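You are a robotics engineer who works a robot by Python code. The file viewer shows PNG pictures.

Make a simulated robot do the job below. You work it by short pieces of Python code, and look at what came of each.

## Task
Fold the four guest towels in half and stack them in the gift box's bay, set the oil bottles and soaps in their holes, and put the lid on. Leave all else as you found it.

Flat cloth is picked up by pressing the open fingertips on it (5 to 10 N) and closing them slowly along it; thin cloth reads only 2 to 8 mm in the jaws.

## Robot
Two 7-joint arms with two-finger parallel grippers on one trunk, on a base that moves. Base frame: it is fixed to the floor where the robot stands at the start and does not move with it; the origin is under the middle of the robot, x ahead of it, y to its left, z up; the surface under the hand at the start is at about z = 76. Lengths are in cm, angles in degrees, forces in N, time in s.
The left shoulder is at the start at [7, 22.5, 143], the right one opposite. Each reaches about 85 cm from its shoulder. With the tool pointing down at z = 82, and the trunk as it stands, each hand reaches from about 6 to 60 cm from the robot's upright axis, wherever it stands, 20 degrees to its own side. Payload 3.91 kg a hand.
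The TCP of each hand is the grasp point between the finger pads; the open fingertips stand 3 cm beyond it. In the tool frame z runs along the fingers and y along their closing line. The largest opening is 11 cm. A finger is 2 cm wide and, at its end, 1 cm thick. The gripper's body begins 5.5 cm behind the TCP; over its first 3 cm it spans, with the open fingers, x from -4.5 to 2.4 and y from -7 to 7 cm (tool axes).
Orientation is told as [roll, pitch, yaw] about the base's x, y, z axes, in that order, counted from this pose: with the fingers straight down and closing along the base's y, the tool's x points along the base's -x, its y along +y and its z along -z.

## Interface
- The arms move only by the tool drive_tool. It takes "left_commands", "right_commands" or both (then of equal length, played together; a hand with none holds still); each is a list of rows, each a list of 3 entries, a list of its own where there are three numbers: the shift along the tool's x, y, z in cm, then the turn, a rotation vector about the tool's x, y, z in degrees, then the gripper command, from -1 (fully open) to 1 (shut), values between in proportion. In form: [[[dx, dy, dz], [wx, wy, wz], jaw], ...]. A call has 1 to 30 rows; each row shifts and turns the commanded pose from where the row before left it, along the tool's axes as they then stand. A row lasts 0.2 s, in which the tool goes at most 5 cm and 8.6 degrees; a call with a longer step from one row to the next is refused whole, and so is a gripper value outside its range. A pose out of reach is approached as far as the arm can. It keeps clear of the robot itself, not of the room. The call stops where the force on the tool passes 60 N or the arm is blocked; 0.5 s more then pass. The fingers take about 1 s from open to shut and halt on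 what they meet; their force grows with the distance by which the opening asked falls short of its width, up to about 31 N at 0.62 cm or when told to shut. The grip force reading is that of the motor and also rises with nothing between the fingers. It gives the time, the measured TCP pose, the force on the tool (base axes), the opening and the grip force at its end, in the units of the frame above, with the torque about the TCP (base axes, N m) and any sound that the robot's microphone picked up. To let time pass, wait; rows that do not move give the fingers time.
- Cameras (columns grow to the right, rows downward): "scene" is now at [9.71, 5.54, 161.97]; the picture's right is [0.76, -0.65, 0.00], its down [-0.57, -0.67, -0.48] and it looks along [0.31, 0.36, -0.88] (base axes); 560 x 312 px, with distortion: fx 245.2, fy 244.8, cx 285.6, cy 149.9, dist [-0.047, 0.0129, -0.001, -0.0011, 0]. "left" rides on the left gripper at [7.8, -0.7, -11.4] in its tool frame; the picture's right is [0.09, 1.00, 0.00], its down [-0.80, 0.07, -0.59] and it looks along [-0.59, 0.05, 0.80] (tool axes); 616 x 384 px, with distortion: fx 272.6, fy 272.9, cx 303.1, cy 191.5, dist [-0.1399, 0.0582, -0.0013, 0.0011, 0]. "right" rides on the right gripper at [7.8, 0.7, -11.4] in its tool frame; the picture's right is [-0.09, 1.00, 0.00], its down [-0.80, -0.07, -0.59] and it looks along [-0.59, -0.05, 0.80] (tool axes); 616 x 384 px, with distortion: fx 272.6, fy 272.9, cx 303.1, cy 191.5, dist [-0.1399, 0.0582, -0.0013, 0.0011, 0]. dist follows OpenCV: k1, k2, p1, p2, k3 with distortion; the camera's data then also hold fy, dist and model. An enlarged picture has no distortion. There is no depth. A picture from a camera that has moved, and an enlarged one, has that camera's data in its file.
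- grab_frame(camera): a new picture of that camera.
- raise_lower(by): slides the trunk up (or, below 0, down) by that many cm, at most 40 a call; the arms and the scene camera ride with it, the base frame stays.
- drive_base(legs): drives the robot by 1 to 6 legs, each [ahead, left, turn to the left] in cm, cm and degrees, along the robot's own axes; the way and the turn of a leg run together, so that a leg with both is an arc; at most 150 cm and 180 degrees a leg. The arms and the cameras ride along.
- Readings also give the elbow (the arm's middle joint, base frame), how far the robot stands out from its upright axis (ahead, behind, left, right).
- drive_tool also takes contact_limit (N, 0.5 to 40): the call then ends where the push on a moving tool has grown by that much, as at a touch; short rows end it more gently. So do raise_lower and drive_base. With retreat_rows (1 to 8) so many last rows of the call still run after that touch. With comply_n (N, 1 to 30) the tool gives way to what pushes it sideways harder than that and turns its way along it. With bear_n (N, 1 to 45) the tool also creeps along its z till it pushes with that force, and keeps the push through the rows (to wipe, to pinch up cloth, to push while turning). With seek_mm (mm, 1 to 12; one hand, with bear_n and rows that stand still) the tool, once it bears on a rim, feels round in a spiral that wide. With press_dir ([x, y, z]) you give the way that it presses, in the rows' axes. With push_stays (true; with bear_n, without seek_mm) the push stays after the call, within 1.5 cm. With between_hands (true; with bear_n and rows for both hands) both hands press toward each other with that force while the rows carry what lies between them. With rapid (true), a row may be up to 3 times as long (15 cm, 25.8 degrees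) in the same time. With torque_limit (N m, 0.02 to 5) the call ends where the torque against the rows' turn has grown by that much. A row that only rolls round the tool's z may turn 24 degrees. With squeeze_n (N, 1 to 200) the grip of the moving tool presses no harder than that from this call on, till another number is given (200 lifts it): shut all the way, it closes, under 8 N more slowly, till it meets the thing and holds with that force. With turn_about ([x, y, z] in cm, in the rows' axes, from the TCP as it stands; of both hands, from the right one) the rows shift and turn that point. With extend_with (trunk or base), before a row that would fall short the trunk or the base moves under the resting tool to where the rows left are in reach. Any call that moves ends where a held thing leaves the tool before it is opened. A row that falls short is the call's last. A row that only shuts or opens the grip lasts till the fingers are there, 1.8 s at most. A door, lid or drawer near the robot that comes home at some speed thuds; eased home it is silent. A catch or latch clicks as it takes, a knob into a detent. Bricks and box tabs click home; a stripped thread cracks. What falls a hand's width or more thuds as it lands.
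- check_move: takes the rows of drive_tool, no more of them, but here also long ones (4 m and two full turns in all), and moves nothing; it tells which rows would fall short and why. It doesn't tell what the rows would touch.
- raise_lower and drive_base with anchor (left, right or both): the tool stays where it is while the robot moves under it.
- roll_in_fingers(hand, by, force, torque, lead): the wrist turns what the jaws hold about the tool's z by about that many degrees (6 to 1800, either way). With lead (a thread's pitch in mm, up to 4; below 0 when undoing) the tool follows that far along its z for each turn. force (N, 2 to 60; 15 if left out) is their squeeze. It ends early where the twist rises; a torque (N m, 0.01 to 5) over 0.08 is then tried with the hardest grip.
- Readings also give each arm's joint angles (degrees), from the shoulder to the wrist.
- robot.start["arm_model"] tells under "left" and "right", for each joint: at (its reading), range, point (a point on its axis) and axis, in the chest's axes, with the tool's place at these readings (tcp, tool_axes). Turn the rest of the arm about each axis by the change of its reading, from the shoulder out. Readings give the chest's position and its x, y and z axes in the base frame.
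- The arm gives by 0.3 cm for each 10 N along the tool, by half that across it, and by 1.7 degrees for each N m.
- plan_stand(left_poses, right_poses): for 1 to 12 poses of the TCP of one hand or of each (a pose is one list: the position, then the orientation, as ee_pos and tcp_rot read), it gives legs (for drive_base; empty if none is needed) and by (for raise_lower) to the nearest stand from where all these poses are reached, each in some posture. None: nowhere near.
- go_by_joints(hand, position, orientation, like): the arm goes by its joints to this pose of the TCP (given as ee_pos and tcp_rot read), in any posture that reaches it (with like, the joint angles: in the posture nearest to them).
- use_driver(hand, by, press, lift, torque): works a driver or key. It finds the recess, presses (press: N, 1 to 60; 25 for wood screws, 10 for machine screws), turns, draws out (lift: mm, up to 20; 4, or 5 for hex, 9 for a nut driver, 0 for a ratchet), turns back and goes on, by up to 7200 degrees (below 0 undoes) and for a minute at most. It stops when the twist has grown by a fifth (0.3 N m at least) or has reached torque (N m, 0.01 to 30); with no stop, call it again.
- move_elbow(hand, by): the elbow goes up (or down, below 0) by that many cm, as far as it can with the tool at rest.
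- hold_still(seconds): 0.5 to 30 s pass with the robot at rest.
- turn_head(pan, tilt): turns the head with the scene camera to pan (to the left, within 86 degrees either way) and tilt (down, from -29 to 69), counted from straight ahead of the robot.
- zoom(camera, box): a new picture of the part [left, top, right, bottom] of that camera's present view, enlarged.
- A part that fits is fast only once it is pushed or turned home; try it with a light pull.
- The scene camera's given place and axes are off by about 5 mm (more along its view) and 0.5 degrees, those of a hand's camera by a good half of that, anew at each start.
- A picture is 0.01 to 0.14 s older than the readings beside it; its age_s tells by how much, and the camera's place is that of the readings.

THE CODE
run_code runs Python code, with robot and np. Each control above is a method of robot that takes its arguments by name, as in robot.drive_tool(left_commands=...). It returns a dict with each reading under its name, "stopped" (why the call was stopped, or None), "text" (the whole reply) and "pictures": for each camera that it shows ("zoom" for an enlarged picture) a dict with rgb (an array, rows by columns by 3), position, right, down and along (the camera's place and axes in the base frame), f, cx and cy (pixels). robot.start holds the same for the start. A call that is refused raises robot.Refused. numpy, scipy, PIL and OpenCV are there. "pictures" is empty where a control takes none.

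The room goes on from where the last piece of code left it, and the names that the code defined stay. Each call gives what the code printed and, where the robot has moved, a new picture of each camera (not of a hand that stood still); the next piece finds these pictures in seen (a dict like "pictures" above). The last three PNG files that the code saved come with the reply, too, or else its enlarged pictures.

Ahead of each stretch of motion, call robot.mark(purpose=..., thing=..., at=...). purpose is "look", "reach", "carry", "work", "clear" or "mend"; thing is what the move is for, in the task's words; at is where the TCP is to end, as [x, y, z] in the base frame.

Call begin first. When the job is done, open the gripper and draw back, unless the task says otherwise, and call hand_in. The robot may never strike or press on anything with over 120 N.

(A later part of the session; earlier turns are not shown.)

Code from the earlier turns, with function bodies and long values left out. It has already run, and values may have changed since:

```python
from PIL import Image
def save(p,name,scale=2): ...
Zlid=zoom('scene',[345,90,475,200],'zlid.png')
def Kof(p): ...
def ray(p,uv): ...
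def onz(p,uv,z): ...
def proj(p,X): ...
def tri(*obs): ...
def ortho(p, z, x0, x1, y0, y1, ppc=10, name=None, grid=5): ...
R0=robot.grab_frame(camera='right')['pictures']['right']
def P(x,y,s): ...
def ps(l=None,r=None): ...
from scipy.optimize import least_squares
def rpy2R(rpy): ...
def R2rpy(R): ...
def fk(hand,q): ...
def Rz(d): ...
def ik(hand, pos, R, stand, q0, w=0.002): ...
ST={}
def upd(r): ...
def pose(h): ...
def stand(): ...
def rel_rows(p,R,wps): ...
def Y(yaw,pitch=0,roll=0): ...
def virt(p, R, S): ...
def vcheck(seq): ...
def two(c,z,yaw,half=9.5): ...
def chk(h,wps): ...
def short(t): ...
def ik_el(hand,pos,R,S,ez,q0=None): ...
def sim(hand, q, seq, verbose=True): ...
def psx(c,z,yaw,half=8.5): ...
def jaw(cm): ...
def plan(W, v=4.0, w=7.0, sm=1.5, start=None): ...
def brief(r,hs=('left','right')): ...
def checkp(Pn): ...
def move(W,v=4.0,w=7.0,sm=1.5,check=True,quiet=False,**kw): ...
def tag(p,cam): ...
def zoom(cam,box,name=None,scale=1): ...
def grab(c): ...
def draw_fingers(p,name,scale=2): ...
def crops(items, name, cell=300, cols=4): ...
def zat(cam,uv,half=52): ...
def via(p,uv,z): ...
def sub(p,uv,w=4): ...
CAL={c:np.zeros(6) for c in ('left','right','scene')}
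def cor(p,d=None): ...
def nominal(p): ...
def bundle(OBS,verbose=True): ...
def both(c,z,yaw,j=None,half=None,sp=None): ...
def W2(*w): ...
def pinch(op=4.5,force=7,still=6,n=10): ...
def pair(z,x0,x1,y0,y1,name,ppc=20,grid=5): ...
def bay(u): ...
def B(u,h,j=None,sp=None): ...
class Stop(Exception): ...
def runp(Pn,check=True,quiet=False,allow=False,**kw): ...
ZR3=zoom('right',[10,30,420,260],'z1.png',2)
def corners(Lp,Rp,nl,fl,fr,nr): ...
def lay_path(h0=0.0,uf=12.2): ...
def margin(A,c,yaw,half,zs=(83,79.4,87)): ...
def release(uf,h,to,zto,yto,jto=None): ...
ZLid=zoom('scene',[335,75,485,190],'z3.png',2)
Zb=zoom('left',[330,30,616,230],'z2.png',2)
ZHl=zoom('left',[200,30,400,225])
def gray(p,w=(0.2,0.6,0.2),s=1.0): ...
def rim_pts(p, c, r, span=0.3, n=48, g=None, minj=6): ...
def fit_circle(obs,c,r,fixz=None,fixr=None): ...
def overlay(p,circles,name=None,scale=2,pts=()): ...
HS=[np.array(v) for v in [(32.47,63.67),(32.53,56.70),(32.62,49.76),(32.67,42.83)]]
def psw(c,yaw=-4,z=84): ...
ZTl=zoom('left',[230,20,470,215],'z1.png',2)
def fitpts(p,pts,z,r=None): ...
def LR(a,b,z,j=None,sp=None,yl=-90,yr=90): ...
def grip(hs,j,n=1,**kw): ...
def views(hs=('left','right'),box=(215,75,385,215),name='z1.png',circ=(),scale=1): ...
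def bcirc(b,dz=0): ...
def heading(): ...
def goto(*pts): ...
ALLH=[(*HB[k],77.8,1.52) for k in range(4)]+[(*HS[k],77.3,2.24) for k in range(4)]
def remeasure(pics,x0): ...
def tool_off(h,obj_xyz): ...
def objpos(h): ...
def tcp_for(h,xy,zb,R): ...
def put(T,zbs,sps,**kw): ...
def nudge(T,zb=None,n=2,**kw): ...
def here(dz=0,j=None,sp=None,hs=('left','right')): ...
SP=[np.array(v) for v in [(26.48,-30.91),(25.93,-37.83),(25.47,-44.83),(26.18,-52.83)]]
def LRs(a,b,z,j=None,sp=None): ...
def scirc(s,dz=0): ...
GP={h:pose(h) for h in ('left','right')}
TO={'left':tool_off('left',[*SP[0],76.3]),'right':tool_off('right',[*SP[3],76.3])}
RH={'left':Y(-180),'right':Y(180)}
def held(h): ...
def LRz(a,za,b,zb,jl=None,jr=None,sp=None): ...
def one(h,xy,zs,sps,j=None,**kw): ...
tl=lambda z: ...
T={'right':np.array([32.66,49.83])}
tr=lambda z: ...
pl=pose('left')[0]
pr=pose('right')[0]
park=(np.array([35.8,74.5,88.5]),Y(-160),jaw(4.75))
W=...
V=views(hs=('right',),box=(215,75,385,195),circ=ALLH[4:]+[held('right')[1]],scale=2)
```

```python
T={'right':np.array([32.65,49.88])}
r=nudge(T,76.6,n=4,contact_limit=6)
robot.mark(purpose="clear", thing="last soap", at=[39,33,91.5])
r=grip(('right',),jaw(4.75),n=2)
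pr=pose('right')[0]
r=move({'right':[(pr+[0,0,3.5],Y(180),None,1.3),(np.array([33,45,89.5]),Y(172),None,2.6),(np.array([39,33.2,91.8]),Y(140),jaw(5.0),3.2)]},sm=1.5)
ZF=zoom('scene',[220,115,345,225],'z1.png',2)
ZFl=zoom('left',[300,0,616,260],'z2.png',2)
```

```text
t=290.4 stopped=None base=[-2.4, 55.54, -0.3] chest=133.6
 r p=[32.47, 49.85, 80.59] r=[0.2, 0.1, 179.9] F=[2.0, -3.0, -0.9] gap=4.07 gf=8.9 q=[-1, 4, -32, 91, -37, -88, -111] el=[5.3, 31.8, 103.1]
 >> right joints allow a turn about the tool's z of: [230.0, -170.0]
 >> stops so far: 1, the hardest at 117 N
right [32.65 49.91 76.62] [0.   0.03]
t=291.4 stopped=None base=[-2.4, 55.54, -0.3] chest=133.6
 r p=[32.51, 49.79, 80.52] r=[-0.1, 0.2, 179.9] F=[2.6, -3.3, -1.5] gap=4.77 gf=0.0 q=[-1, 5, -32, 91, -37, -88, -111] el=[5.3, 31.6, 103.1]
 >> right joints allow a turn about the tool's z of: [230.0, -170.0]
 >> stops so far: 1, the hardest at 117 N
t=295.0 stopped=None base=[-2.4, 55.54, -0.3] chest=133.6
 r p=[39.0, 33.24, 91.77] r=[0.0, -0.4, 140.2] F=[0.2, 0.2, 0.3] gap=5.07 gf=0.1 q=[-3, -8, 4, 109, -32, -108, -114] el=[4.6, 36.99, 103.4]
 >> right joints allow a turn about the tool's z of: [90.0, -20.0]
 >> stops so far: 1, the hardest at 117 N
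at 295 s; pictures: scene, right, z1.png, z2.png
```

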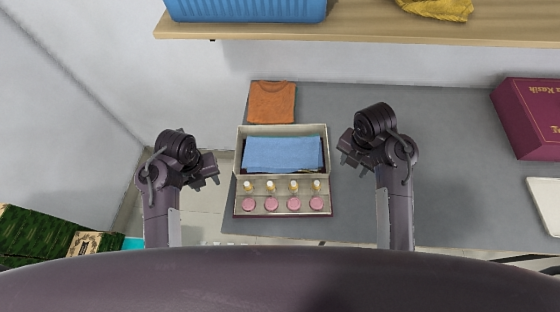

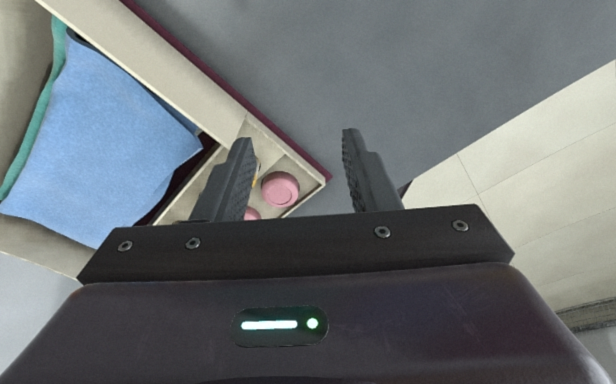

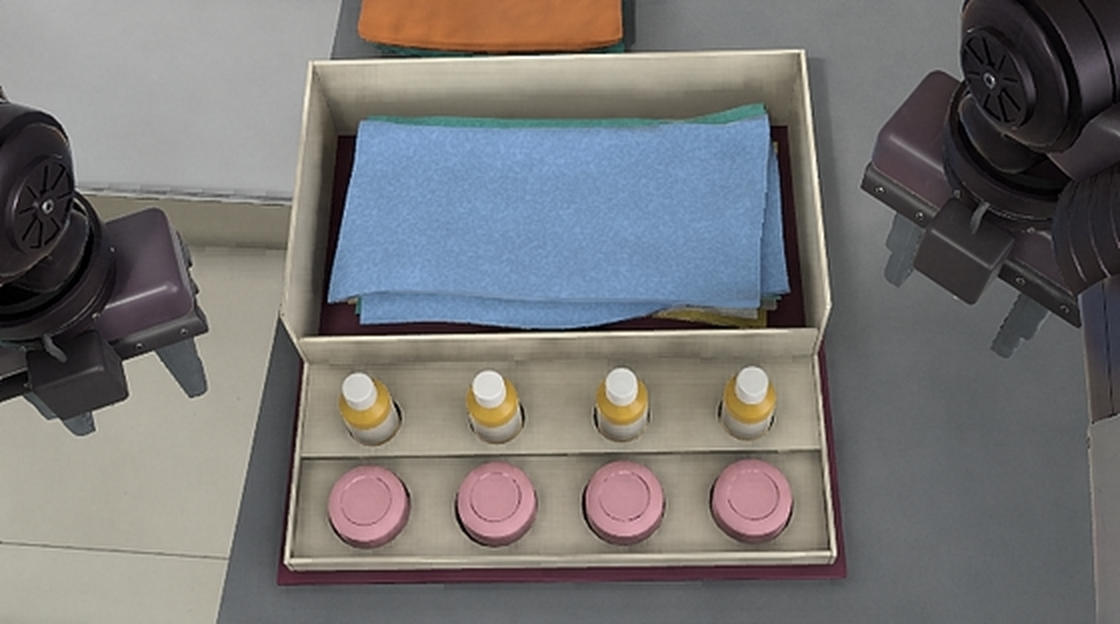

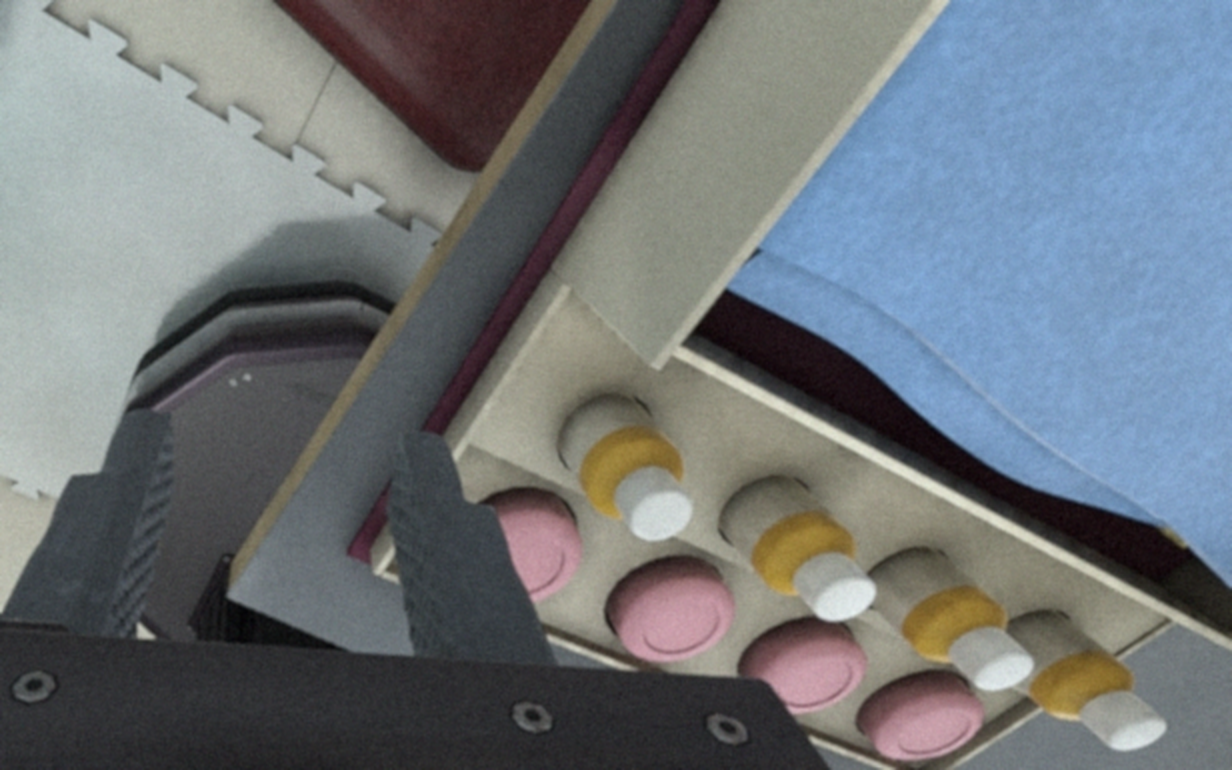

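```python
BX=[('bFR',ZR3,P(46,451,2)),('bFR',ZF,P(804,50,2)),('bFL',Zb,P(1167,220,2)),('bFL',ZF,P(309,61,2)),
('bNR',ZR3,P(651,341,2)),('bNR',ZF,P(833,305,2)),('bNL',Zb,P(270,184,2)),('bNL',ZF,P(280,316,2)),('bNL',ZFl,P(648,362,2)),
('lNR',ZR3,P(1078,193,2)),('lNR',ZF,P(836,556,2)),('lNL',ZHl,P(319,101,2)),('lNL',ZF,P(285,562,2)),
('pNR',ZR3,P(1086,151,2)),('pNR',ZF,P(845,571,2)),('pNL',ZHl,P(303,55,2)),('pNL',ZF,P(277,578,2)),('pNL',ZFl,P(348,551,2)),('pFR',ZR3,P(219,318,2)),('pFL',Zb,P(903,114,2))]
crops([(p,uv,12,n+p['cam'][0]) for n,p,uv in BX],'z1.png',cell=192,cols=7)
for n in sorted(set(o[0] for o in BX)):
    ob=[(cor(p),uv) for m,p,uv in BX if m==n]; z={'b':84.2,'l':77.9,'p':76.3}[n[0]]
    print(n,tri(*ob) if len(ob)>1 else '',[onz(p,uv,z)[:2] for p,uv in ob])
robot.mark(purpose="reach", thing="lid of the gift box", at=[61,-44.5,88.5])
r=goto((-3.2,34),(0.5,-22))
ZL1=zoom('scene',[285,70,435,200],'z2.png',2)
```

```text
bFL (array([57.54, 68.12, 84.22]), [0.07, 0.07]) [array([57.66, 68.15]), array([57.49, 68.08])]
bFR (array([57.35, 38.63, 84.57]), [0.01, 0.01]) [array([57.83, 38.76]), array([57.62, 38.56])]
bNL (array([40.83, 68.02, 84.12]), [0.03, 0.05, 0.07]) [array([40.78, 68.02]), array([40.77, 68.03]), array([40.91, 68.03])]
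bNR (array([40.81, 38.45, 84.75]), [0.08, 0.08]) [array([41.11, 38.66]), array([40.98, 38.35])]
lNL (array([29.22, 67.92, 77.76]), [0.04, 0.04]) [array([29.28, 67.91]), array([29.17, 67.91])]
lNR (array([29.39, 38.56, 77.8 ]), [0.18, 0.18]) [array([29.53, 38.67]), array([29.24, 38.44])]
pFL  [array([58.21, 68.8 ])]
pFR  [array([58.43, 37.99])]
pNL (array([28.7 , 68.62, 76.31]), [0.08, 0.03, 0.07]) [array([28.62, 68.6 ]), array([28.72, 68.65]), array([28.78, 68.61])]
pNR (array([28.89, 37.85, 76.32]), [0.07, 0.07]) [array([28.92, 37.9 ]), array([28.85, 37.79])]
t=301.0 stopped=None base=[0.35, -21.62, -0.1] chest=133.1
 l p=[38.9, -2.39, 88.3] r=[0.1, -0.5, -159.6] F=[0.4, -2.4, -0.2] gap=4.77 gf=0.2 q=[-11, -5, 3, 111, -23, -100, -140] el=[3.4, -1.8, 103.5]
 r p=[42.16, -43.74, 91.74] r=[0.3, 0.0, 140.4] F=[1.3, -0.6, 0.7] gap=5.07 gf=0.1 q=[-2, -10, 11, 109, -33, -107, -121] el=[7.9, -39.6, 103.5]
 >> stops so far: 1, the hardest at 117 N
[0.62, -21.66, 133.13] [[1.0, -0.0052, -0.0023], [0.0052, 1.0, -0.001], [0.0024, 0.001, 1.0]]
at 301 s; pictures: scene, right, left, z1.png, z2.png
```

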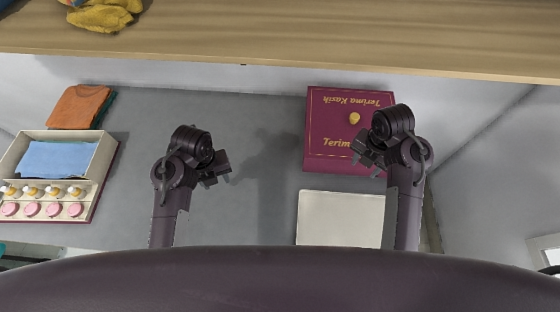

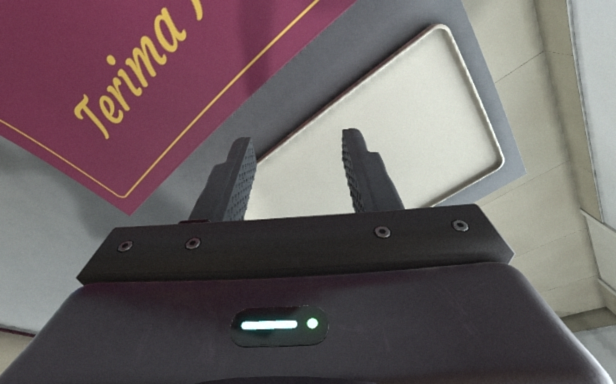

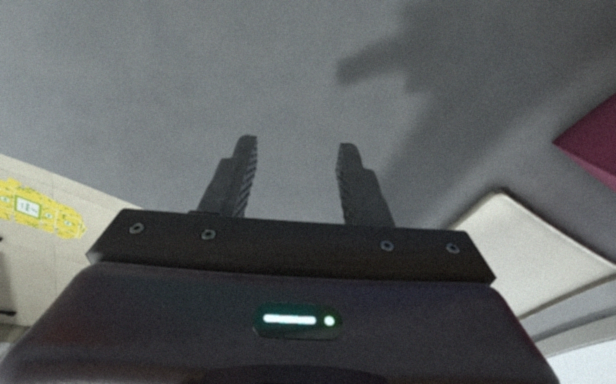

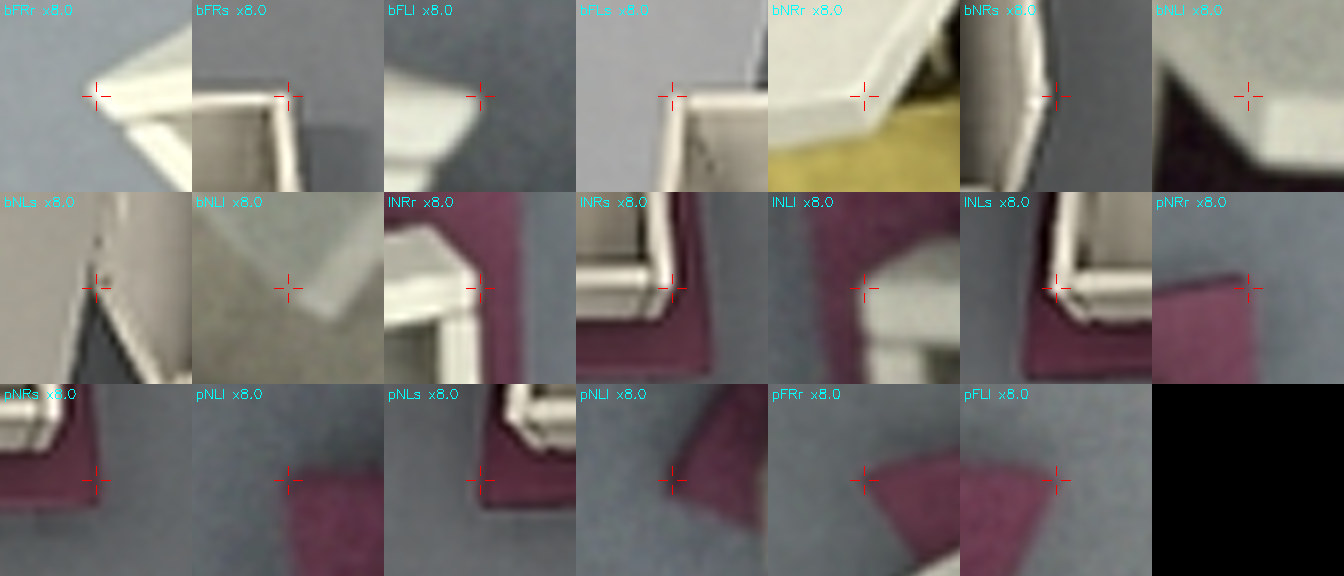

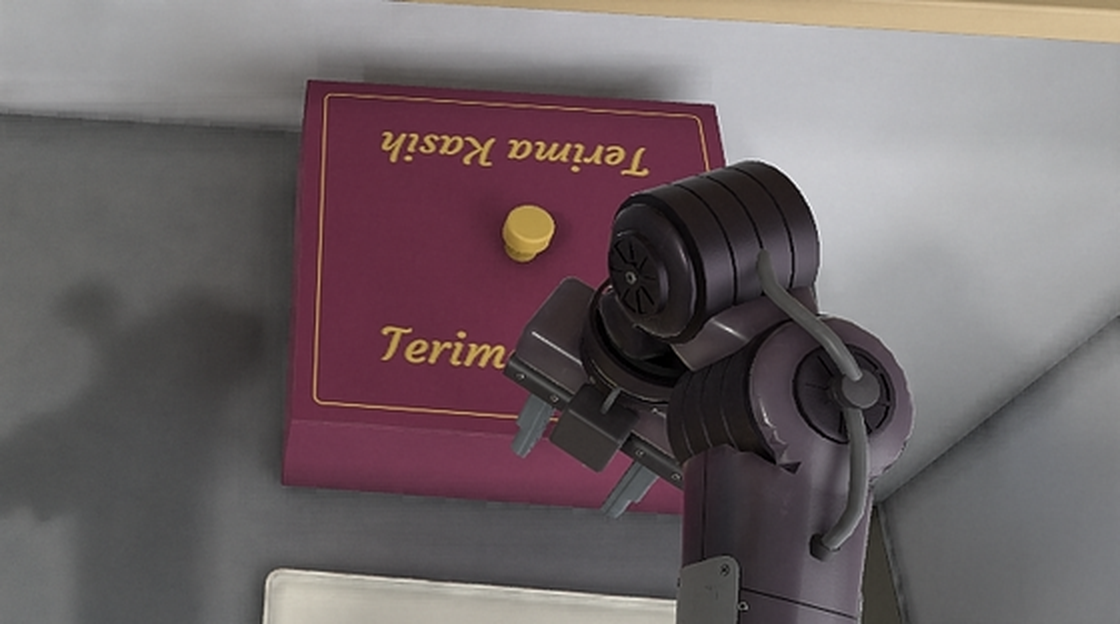

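```python
ZLr=zoom('right',[70,150,190,230],'z1.png',1); ZLl=zoom('left',[510,100,614,180],'z3.png',1); ZK=zoom('scene',[335,100,375,135],'z2.png',2)
def lidpt(m,n):
    cx,cy,yaw,hx,hy,zt,zk=m
    if n=='knob': return np.array([cx,cy,zk])
    sx=1 if n[1]=='F' else -1; sy=1 if n[2]=='L' else -1
    return np.array([cx,cy,0])+Rz(yaw)@np.array([sx*hx,sy*hy,zt if n[0]=='t' else 76.02])
Rn=grab('right');Ln=grab('left')
LO=[('tFL',Zlid,(141,42)),('tFR',Zlid,(360,57)),('tNR',Zlid,(415,248)),('tNL',Zlid,(158,229)),('bNL',Zlid,(136,259)),('bNR',Zlid,(371,277)),('knob',Zlid,(275,125)),
('tFL',ZLid,P(184,93,2)),('tFR',ZLid,P(649,123,2)),('tNR',ZLid,P(756,527,2)),('bNR',ZLid,P(666,594,2)),('knob',ZLid,P(458,262,2)),
('tFL',ZL1,P(307,80,2)),('tFR',ZL1,P(716,105,2)),('tNL',ZL1,P(291,419,2)),('bNL',ZL1,P(281,485,2)),('knob',ZL1,P(530,223,2)),
('tNL',Rn,(130,215)),('bNL',Ln,(553,142)),('bNL',R0,P(217,325,2)),('tNL',R0,P(129,405,2)),('bNL',ZTl,P(1175,237,2))]
def fitlid(LO,m0):
    f=lambda m: np.concatenate([(proj(cor(p),lidpt(m,n))[0]-uv)*270/p['f'] for n,p,uv in LO])
    s=least_squares(f,m0,loss='soft_l1'); return s.x,s.fun.reshape(-1,2)
LM,e=fitlid(LO,[61,-44.5,-4,15,15.5,85,88]); print(LM); print([(o[0],o[1]['cam'][0],*x.round(1)) for o,x in zip(LO,e)])
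# height of the wrist's highest part
p,R,pts=fk('right',ST['right_joint angles']); A_=np.array(ST['chest axes']).T; c_=np.array(ST['chest position'])
J5=A_@pts[4]+c_; J6=A_@pts[5]+c_; print(J5,J6)
ax=np.cross(J5-(A_@pts[3]+c_),np.cross(J6-J5,J5-(A_@pts[3]+c_))); ax5=np.cross(J6-J5,J5-(A_@pts[3]+c_)); ax5/=np.linalg.norm(ax5); ax5*=np.sign(ax5[2])
for h_ in (3,4,5,6): print(h_,(proj(cor(ZL1),J5+ax5*h_)[0]+.5)*2,(J5+ax5*h_)[2])
print((proj(cor(ZL1),J6)[0]+.5)*2, 'px per cm',2*ZL1['f']/np.dot(J6-ZL1['position'],ZL1['along']))
```

```text
[ 60.56 -44.2   -4.36  14.7   15.48  85.77  88.47]
[('tFL', 's', np.float64(-0.2), np.float64(-0.3)), ('tFR', 's', np.float64(-0.0), np.float64(-0.1)), ('tNR', 's', np.float64(0.2), np.float64(0.1)), ('tNL', 's', np.float64(-0.4), np.float64(-0.6)), ('bNL', 's', np.float64(-0.3), np.float64(-0.6)), ('bNR', 's', np.float64(-0.8), np.float64(-0.1)), ('knob', 's', np.float64(0.1), np.float64(-0.2)), ('tFL', 's', np.float64(-0.2), np.float64(-0.1)), ('tFR', 's', np.float64(0.1), np.float64(0.2)), ('tNR', 's', np.float64(0.2), np.float64(-0.1)), ('bNR', 's', np.float64(-0.4), np.float64(-0.7)), ('knob', 's', np.float64(0.2), np.float64(0.0)), ('tFL', 's', np.float64(0.2), np.float64(-0.1)), ('tFR', 's', np.float64(0.2), np.float64(0.1)), ('tNL', 's', np.float64(0.2), np.float64(-0.2)), ('bNL', 's', np.float64(0.2), np.float64(-0.8)), ('knob', 's', np.float64(0.4), np.float64(0.5)), ('tNL', 'r', np.float64(1.0), np.float64(-0.2)), ('bNL', 'l', np.float64(-1.4), np.float64(-0.4)), ('bNL', 'r', np.float64(-0.6), np.float64(-0.1)), ('tNL', 'r', np.float64(-1.0), np.float64(-0.2)), ('bNL', 'l', np.float64(1.6), np.float64(-0.1))]
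[ 35.24 -46.42 108.6 ] [ 41.98 -44.   110.83]
3 [844.47 400.12] 111.44512849231421
4 [863.91 393.68] 112.3919540880886
5 [884.19 386.95] 113.33877968386298
6 [905.37 379.94] 114.28560527963737
[719.11 254.61] px per cm 22.700617878303067
at 301 s; pictures: z1.png, z3.png, z2.png
```

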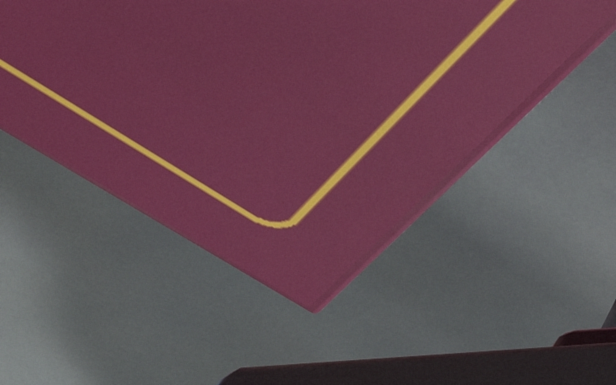

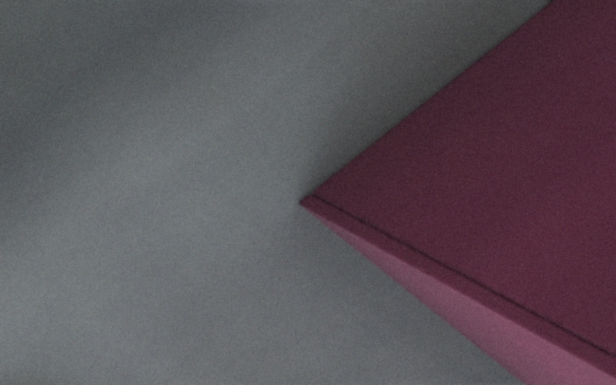

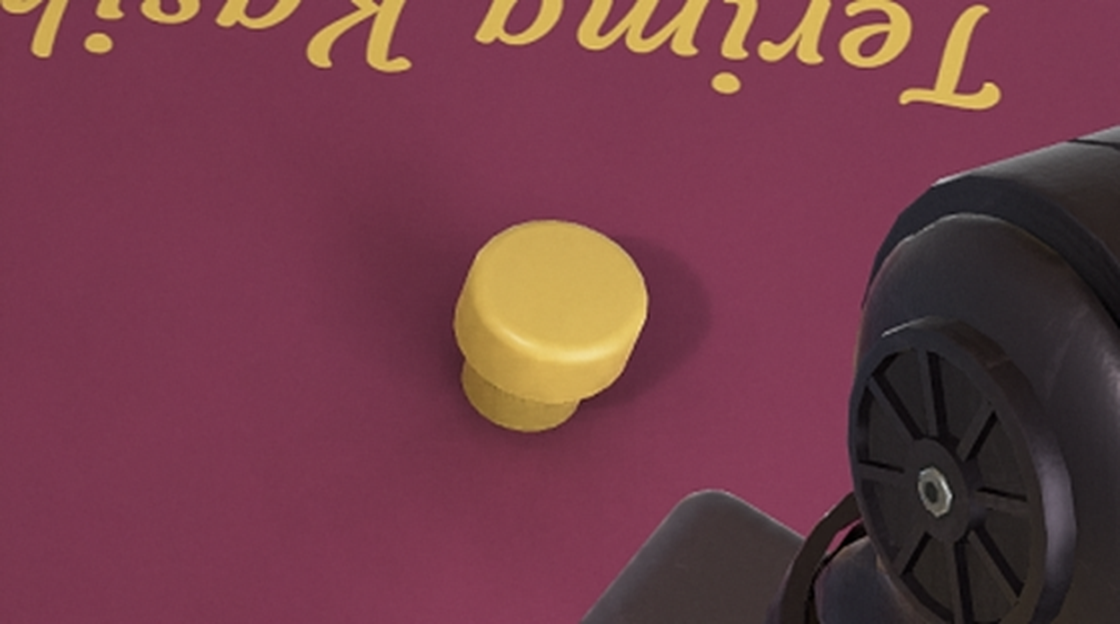

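```python
K=np.array([60.56,-44.2]); slot=np.array([np.cos(np.radians(-40)),np.sin(np.radians(-40))])
print(onz(cor(ZK),P(558,288,2),88.5),onz(cor(ZK),P(558,288,2),88.9), 'neck base',onz(cor(ZK),P(521,380,2),85.77))
W={'right':[(np.r_[48,-42.3,91.0],Y(140),jaw(6.2),3.0),(np.r_[K-4.5*slot,90.3],Y(140),None,2.5),(np.r_[K-1.0*slot,89.7],Y(140),None,1.3),(np.r_[K,89.4],Y(140),None,0.7)]}
Pn=plan(W,sm=1.5); print(short(checkp(Pn)))
q=sim('right',np.array(ST['right_joint angles']),[(stand(),np.r_[K,89.4],Y(140))])
assert q[3]>35
r=runp(Pn)
Rk=grab('right'); overlay(Rk,[(*K,88.5,1.45),(*K,85.77,0.95)],'z1.png',pts=[lidpt(LM,n) for n in ('tFL','tFR','tNL','tNR')]);
```

```text
[ 60.67 -44.14  88.5 ] [ 60.36 -43.99  88.9 ] neck base [ 60.62 -44.13  85.77]
every row is in reach
   r [ 60.56 -44.2   89.4 ] [  32.    1.    4.   60.  -25.  -93. -119.] 0.0 elbow [ 25. -45. 109.]
t=304.4 stopped=None base=[0.36, -21.64, -0.1] chest=133.1
 r p=[60.28, -44.44, 89.48] r=[0.1, 0.1, 139.9] F=[1.4, -0.7, 0.7] gap=6.14 gf=0.2 q=[32, 1, 4, 62, -28, -93, -116] el=[24.6, -45.1, 108.6]
 >> right joints allow a turn about the tool's z of: [360.0, -120.0]
 >> stops so far: 1, the hardest at 117 N
at 304 s; pictures: scene, right, z1.png
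```

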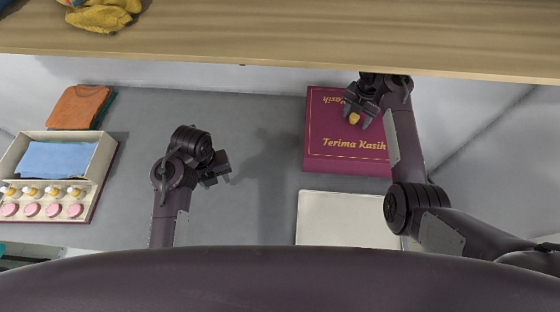

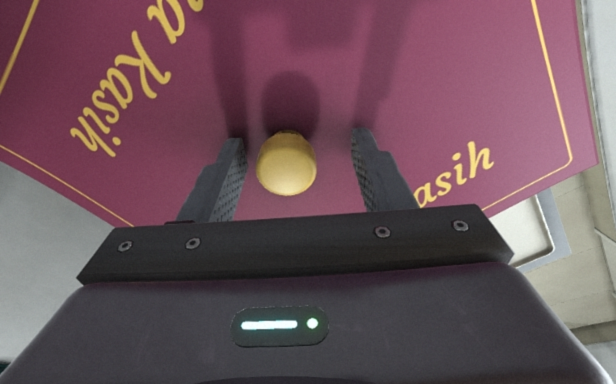

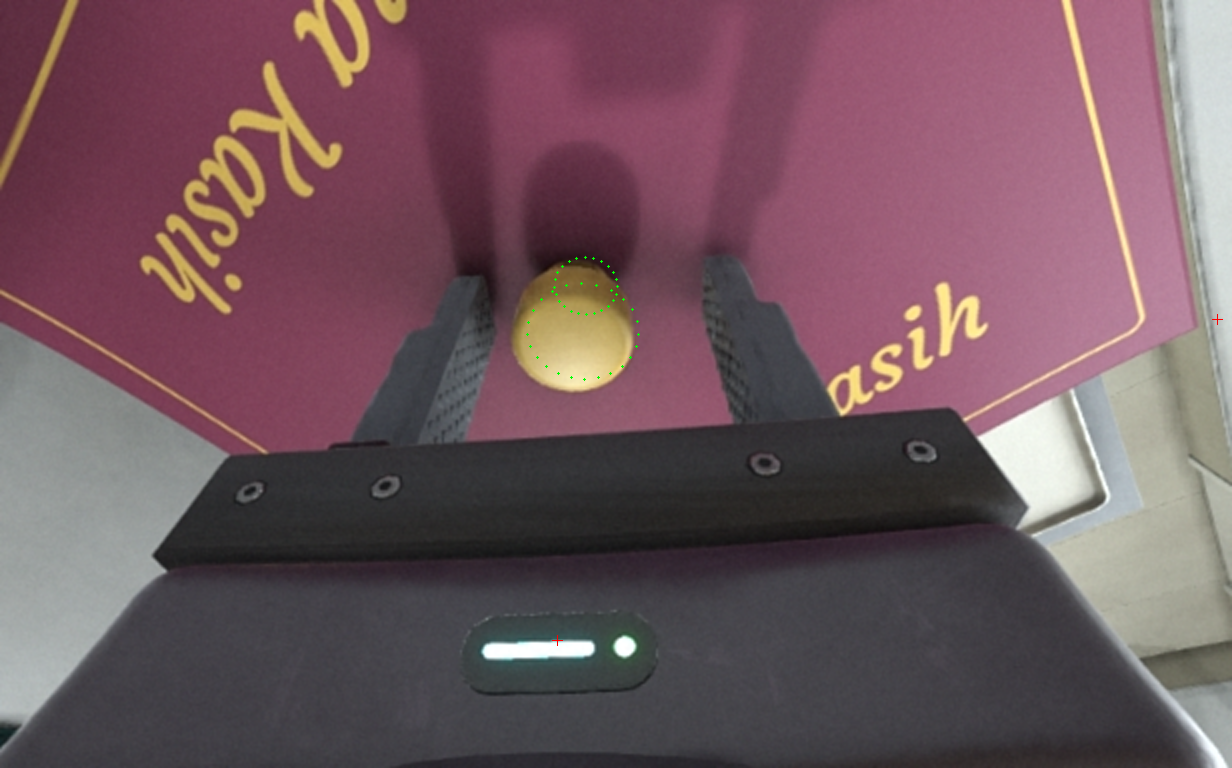

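```python
Zc=zoom('right',[512,120,616,200],'z1.png',1); Zk=zoom('right',[230,115,340,205],'z2.png',1); Zd=zoom('right',[0,130,130,240],'z3.png',1)
for z in (Zc,Zk,Zd): print(z['f'],z['cx'],z['cy'])
```

```text
1205.7 -891.1 341.7
1146.1 386.3 327.5
875.5 1094.2 213.7
at 304 s; pictures: z1.png, z2.png, z3.png
```

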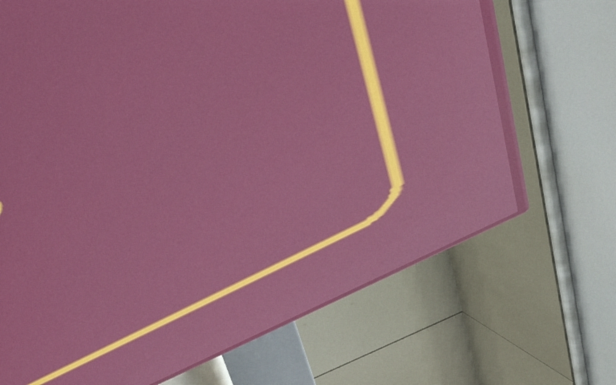

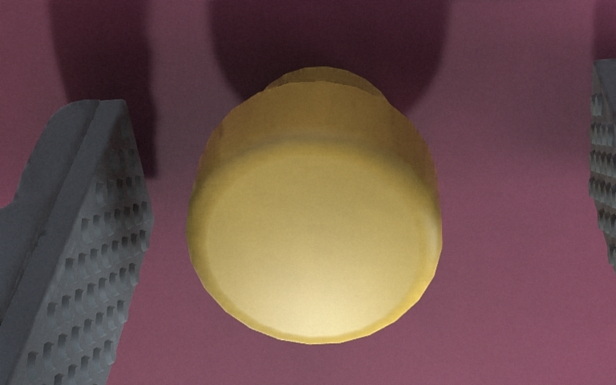

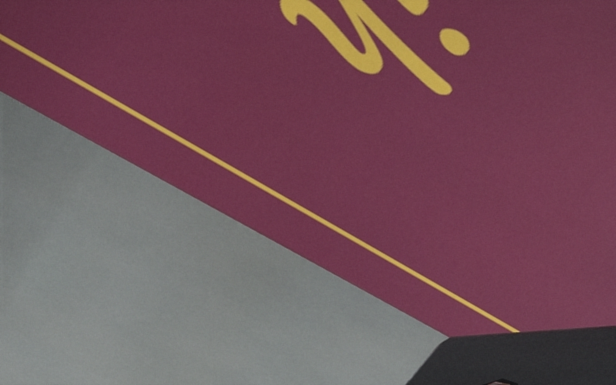

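```python
LO2=[o for o in LO if o[1] is not Rn and o[1] is not Ln]+[('tNR',Zc,(527,210)),('tNL',ZLr,(316,313)),('bNL',ZLl,(299,203)),('knob',Zk,(315,245)),('knob',ZK,P(558,288,2))]
LE=[(('tNL','tFL'),Zd,(0,91)),(('tNL','tFL'),Zd,(448,337)),(('tNR','tFR'),Zc,(493,0)),(('tNR','tNL'),Zc,(160,384)),(('tNL','tFL'),ZLr,(0,128)),(('tNL','tNR'),ZLr,(615,30)),(('tNL','tNR'),Rn,(356,0))]
def res_pt(X_,p,uv):
    o,v=ray(p,uv); d=X_-o; d=d-v*(d@v); return np.array([d@p['right'],d@p['down']])
def res_ln(A,B_,p,uv):
    o,v=ray(p,uv); n=np.cross(B_-A,v); n/=np.linalg.norm(n); return (A-o)@n
def f(x,parts=False):
    m=x[:7]; dS=x[7:13]; r=[]
    cc=lambda p: cor(p,CAL['scene']+dS) if p['cam']=='scene' else cor(p)
    for n,p,uv in LO2: r+=list(res_pt(lidpt(m,n),cc(p),uv)/(0.15 if p['cam']=='scene' else 0.08 if p['f']>700 else 0.15))
    for (a,b),p,uv in LE: r.append(res_ln(lidpt(m,a),lidpt(m,b),cc(p),uv)/0.07)
    r+=list(dS[:3]/0.3)+list(dS[3:]/0.2)
    return np.array(r)
s=least_squares(f,np.r_[LM,np.zeros(6)],loss='soft_l1'); LM2=s.x[:7]; print(LM2,s.x[7:]); print(s.fun.round(1))
print(fit_circle([(Zk,uv) for uv in [(188,240),(205,295),(250,332),(315,344),(385,326),(430,280),(442,232)]],[*K,88.5],1.5,fixz=LM2[6]-0.15)[0])
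print('neck',[onz(cor(Zk),uv,LM2[5]) for uv in [(320,66)]])
print(pose('right')[1].T@(lidpt(LM2,'knob')-pose('right')[0]))
```

```text
[ 60.54 -43.87  -4.24  14.66  15.32  85.82  88.61] [ 0.07 -0.02  0.37  0.06 -0.12  0.02]
[ 0.1 -0.1 -0.2 -0.2  0.4  0.5  0.1 -0.4  0.1 -0.1 -1.3  0.6  0.7 -0.4 -0.3 -0.  -0.4  0.1  0.1  0.  -0.9 -0.6  0.4 -0.1  0.2 -0.  -0.7 -0.1  0.2  0.3  0.4
 -0.5  0.3  0.7  0.1 -0.3 -0.2 -0.1  0.7 -0.7  0.4 -0.2  0.3  0.3 -0.6 -1.4  0.5 -0.  -0.   0.4  0.2 -0.1 -0.2 -0.1 -0.2  0.2 -0.   0.2 -0.1  1.2  0.3 -0.6
  0.1]
[ 60.58 -43.77  88.46   1.63]
neck [array([ 61.39, -44.64,  85.82])]
[-0.17 -0.6   0.87]
at 304 s; pictures: none, as the robot has not moved
```

```python
LM=LM2.copy(); K=np.array([60.56,-43.83])
robot.mark(purpose="reach", thing="lid's knob (grip)", at=[*K,89.3])
p,R=pose('right')
r=runp({'right':[(p+(np.r_[K,89.3]-p)*0.5,R,jaw(5.4)),(np.r_[K,89.3],R,jaw(4.4))]},check=False,quiet=True)
print(pose('right')[0])
r=grip(('right',),1.0,n=2,squeeze_n=200)
assert 2.7<ST['right_finger_gap']<3.5
GP['right']=pose('right')
Rk=grab('right'); overlay(Rk,[(*K,88.46,1.63)],'z1.png',pts=[lidpt(LM,n) for n in ('tFL','tFR','tNL','tNR')]);
```

```text
[ 60.62 -43.82  89.31]
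t=306.7 stopped=None base=[0.36, -21.64, -0.1] chest=133.1
 r p=[60.63, -43.84, 89.31] r=[0.2, 0.1, 139.9] F=[2.3, -0.5, -0.3] gap=3.11 gf=31.2 q=[32, 1, 3, 60, -28, -93, -116] el=[24.9, -45.0, 108.9]
 >> right joints allow a turn about the tool's z of: [360.0, -120.0]
 >> stops so far: 1, the hardest at 117 N
at 307 s; pictures: scene, right, z1.png
```

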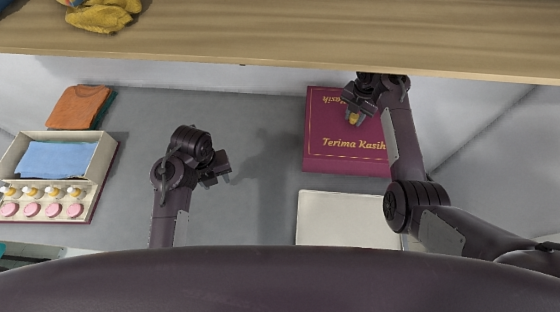

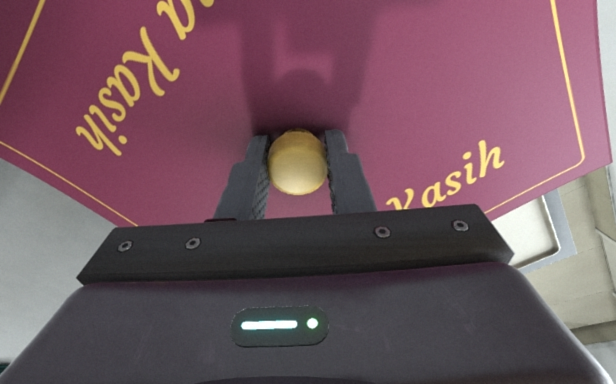

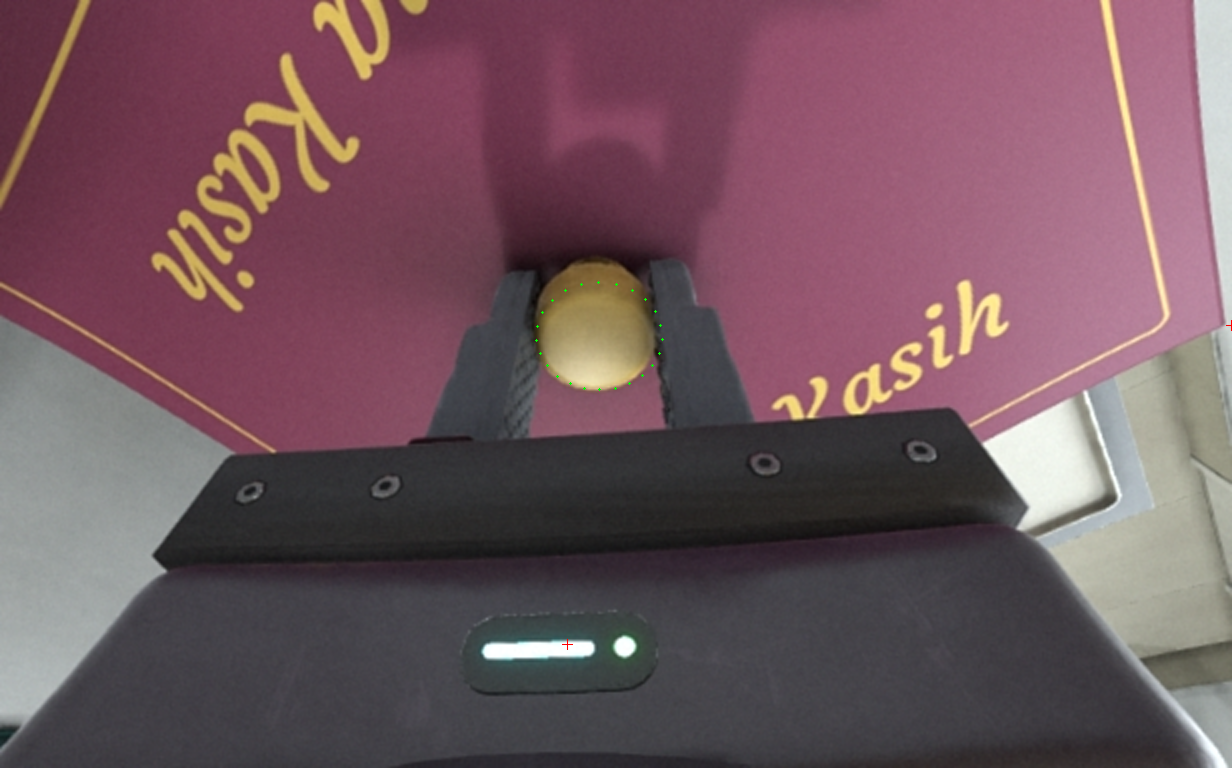

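```python
Rk0=Rk; Zg0=[zoom('right',b) for b in ([440,0,616,200],[0,0,200,240])]
p,R=pose('right'); Rl=Rz(4.7)@R
robot.mark(purpose="carry", thing="lid to the gift box", at=[41,-31,100.8])
r=move({'right':[(p+[-0.3,0,2.4],R,None,0.7),(np.array([52,-39,91.8]),Rz(2)@R,None,2.0),(np.array([41.3,-31,91.8]),Rl,None,2.2)]},sm=2)
assert ST['right_finger_gap']>2.7
r=upd(robot.raise_lower(by=9)); brief(r)
Rk1=grab('right')
Image.fromarray(np.hstack([Rk0['rgb'],Rk1['rgb'],])).save('z1.png')
```

```text
t=310.6 stopped=None base=[0.36, -21.64, -0.1] chest=133.1
 r p=[41.24, -30.99, 91.83] r=[0.0, -0.1, 144.8] F=[2.2, -0.4, -3.6] gap=3.11 gf=30.7 q=[-3, -8, -10, 106, -31, -107, -105] el=[7.7, -39.6, 103.5]
 >> right joints allow a turn about the tool's z of: [80.0, 0.0]
 >> stops so far: 1, the hardest at 117 N
t=312.3 stopped=None base=[0.36, -21.64, -0.1] chest=142.2
 l p=[38.94, -2.48, 97.22] r=[0.1, -0.5, -159.6] F=[0.7, -1.0, 0.1] gap=4.77 gf=0.0 q=[-12, -5, 3, 111, -23, -100, -140] el=[3.4, -1.8, 112.5]
 r p=[41.28, -31.0, 100.82] r=[0.0, -0.1, 144.7] F=[1.3, -2.1, -1.3] gap=3.11 gf=30.5 q=[-3, -8, -11, 106, -30, -107, -105] el=[7.7, -39.7, 112.5]
 >> stops so far: 1, the hardest at 117 N
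at 312 s; pictures: scene, right, left, z1.png
```

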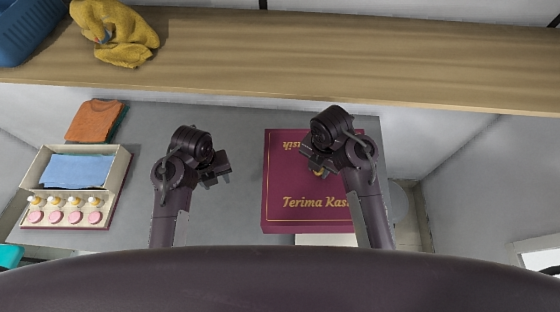

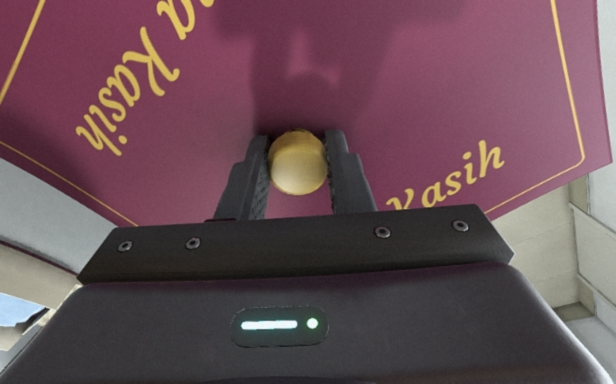

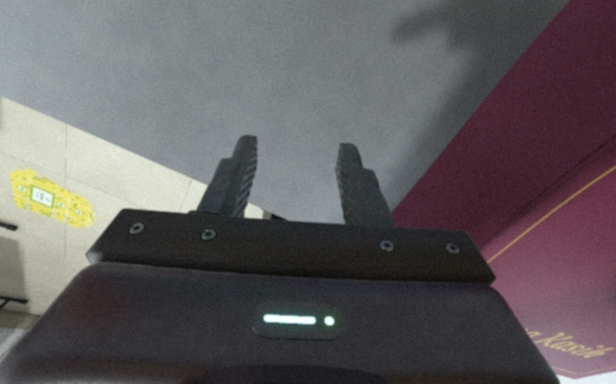

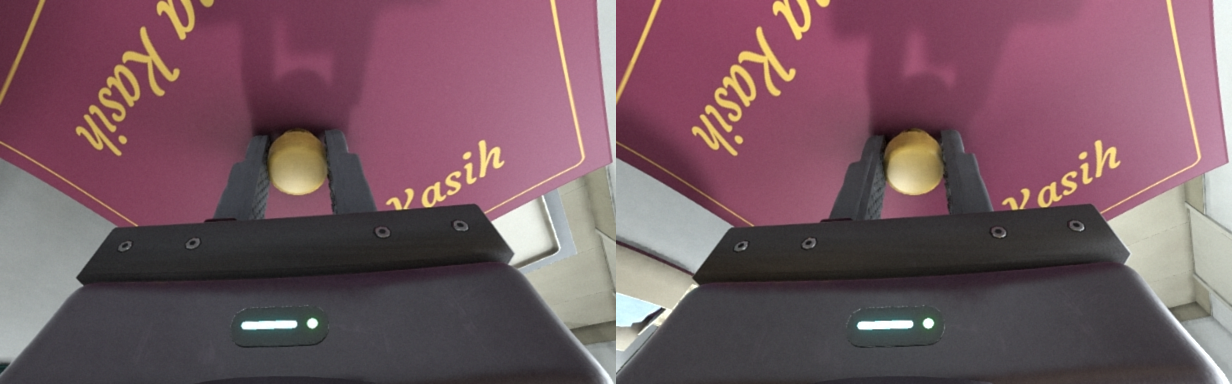

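```python
r=goto((-3.2,35),(1.8,62.5))
Rk2=grab('right'); Lk2=grab('left')
ZSl=zoom('scene',[200,115,380,245],'z2.png',2)
ZLl2=zoom('left',[300,0,616,250],'z3.png',2)
Image.fromarray(np.hstack([Rk0['rgb'],Rk2['rgb'],])).save('z1.png')
```

```text
t=318.6 stopped=None base=[2.07, 61.79, -0.8] chest=142.8
 l p=[40.12, 80.53, 97.54] r=[0.3, -0.4, -160.1] F=[0.4, -1.7, -0.3] gap=4.77 gf=0.1 q=[-9, -7, 9, 107, -24, -99, -146] el=[6.2, 80.9, 112.4]
 r p=[42.21, 51.97, 101.15] r=[0.2, 0.3, 144.2] F=[1.9, -0.1, -2.3] gap=3.11 gf=30.1 q=[1, -6, -17, 101, -24, -106, -104] el=[11.1, 42.7, 112.4]
 >> stops so far: 1, the hardest at 117 N
[0.13, 58.06, 142.8] [[0.9998, -0.013, 0.0119], [0.0127, 0.9996, 0.0259], [-0.0122, -0.0258, 0.9996]]
at 319 s; pictures: scene, right, left, z2.png, z3.png, z1.png
```

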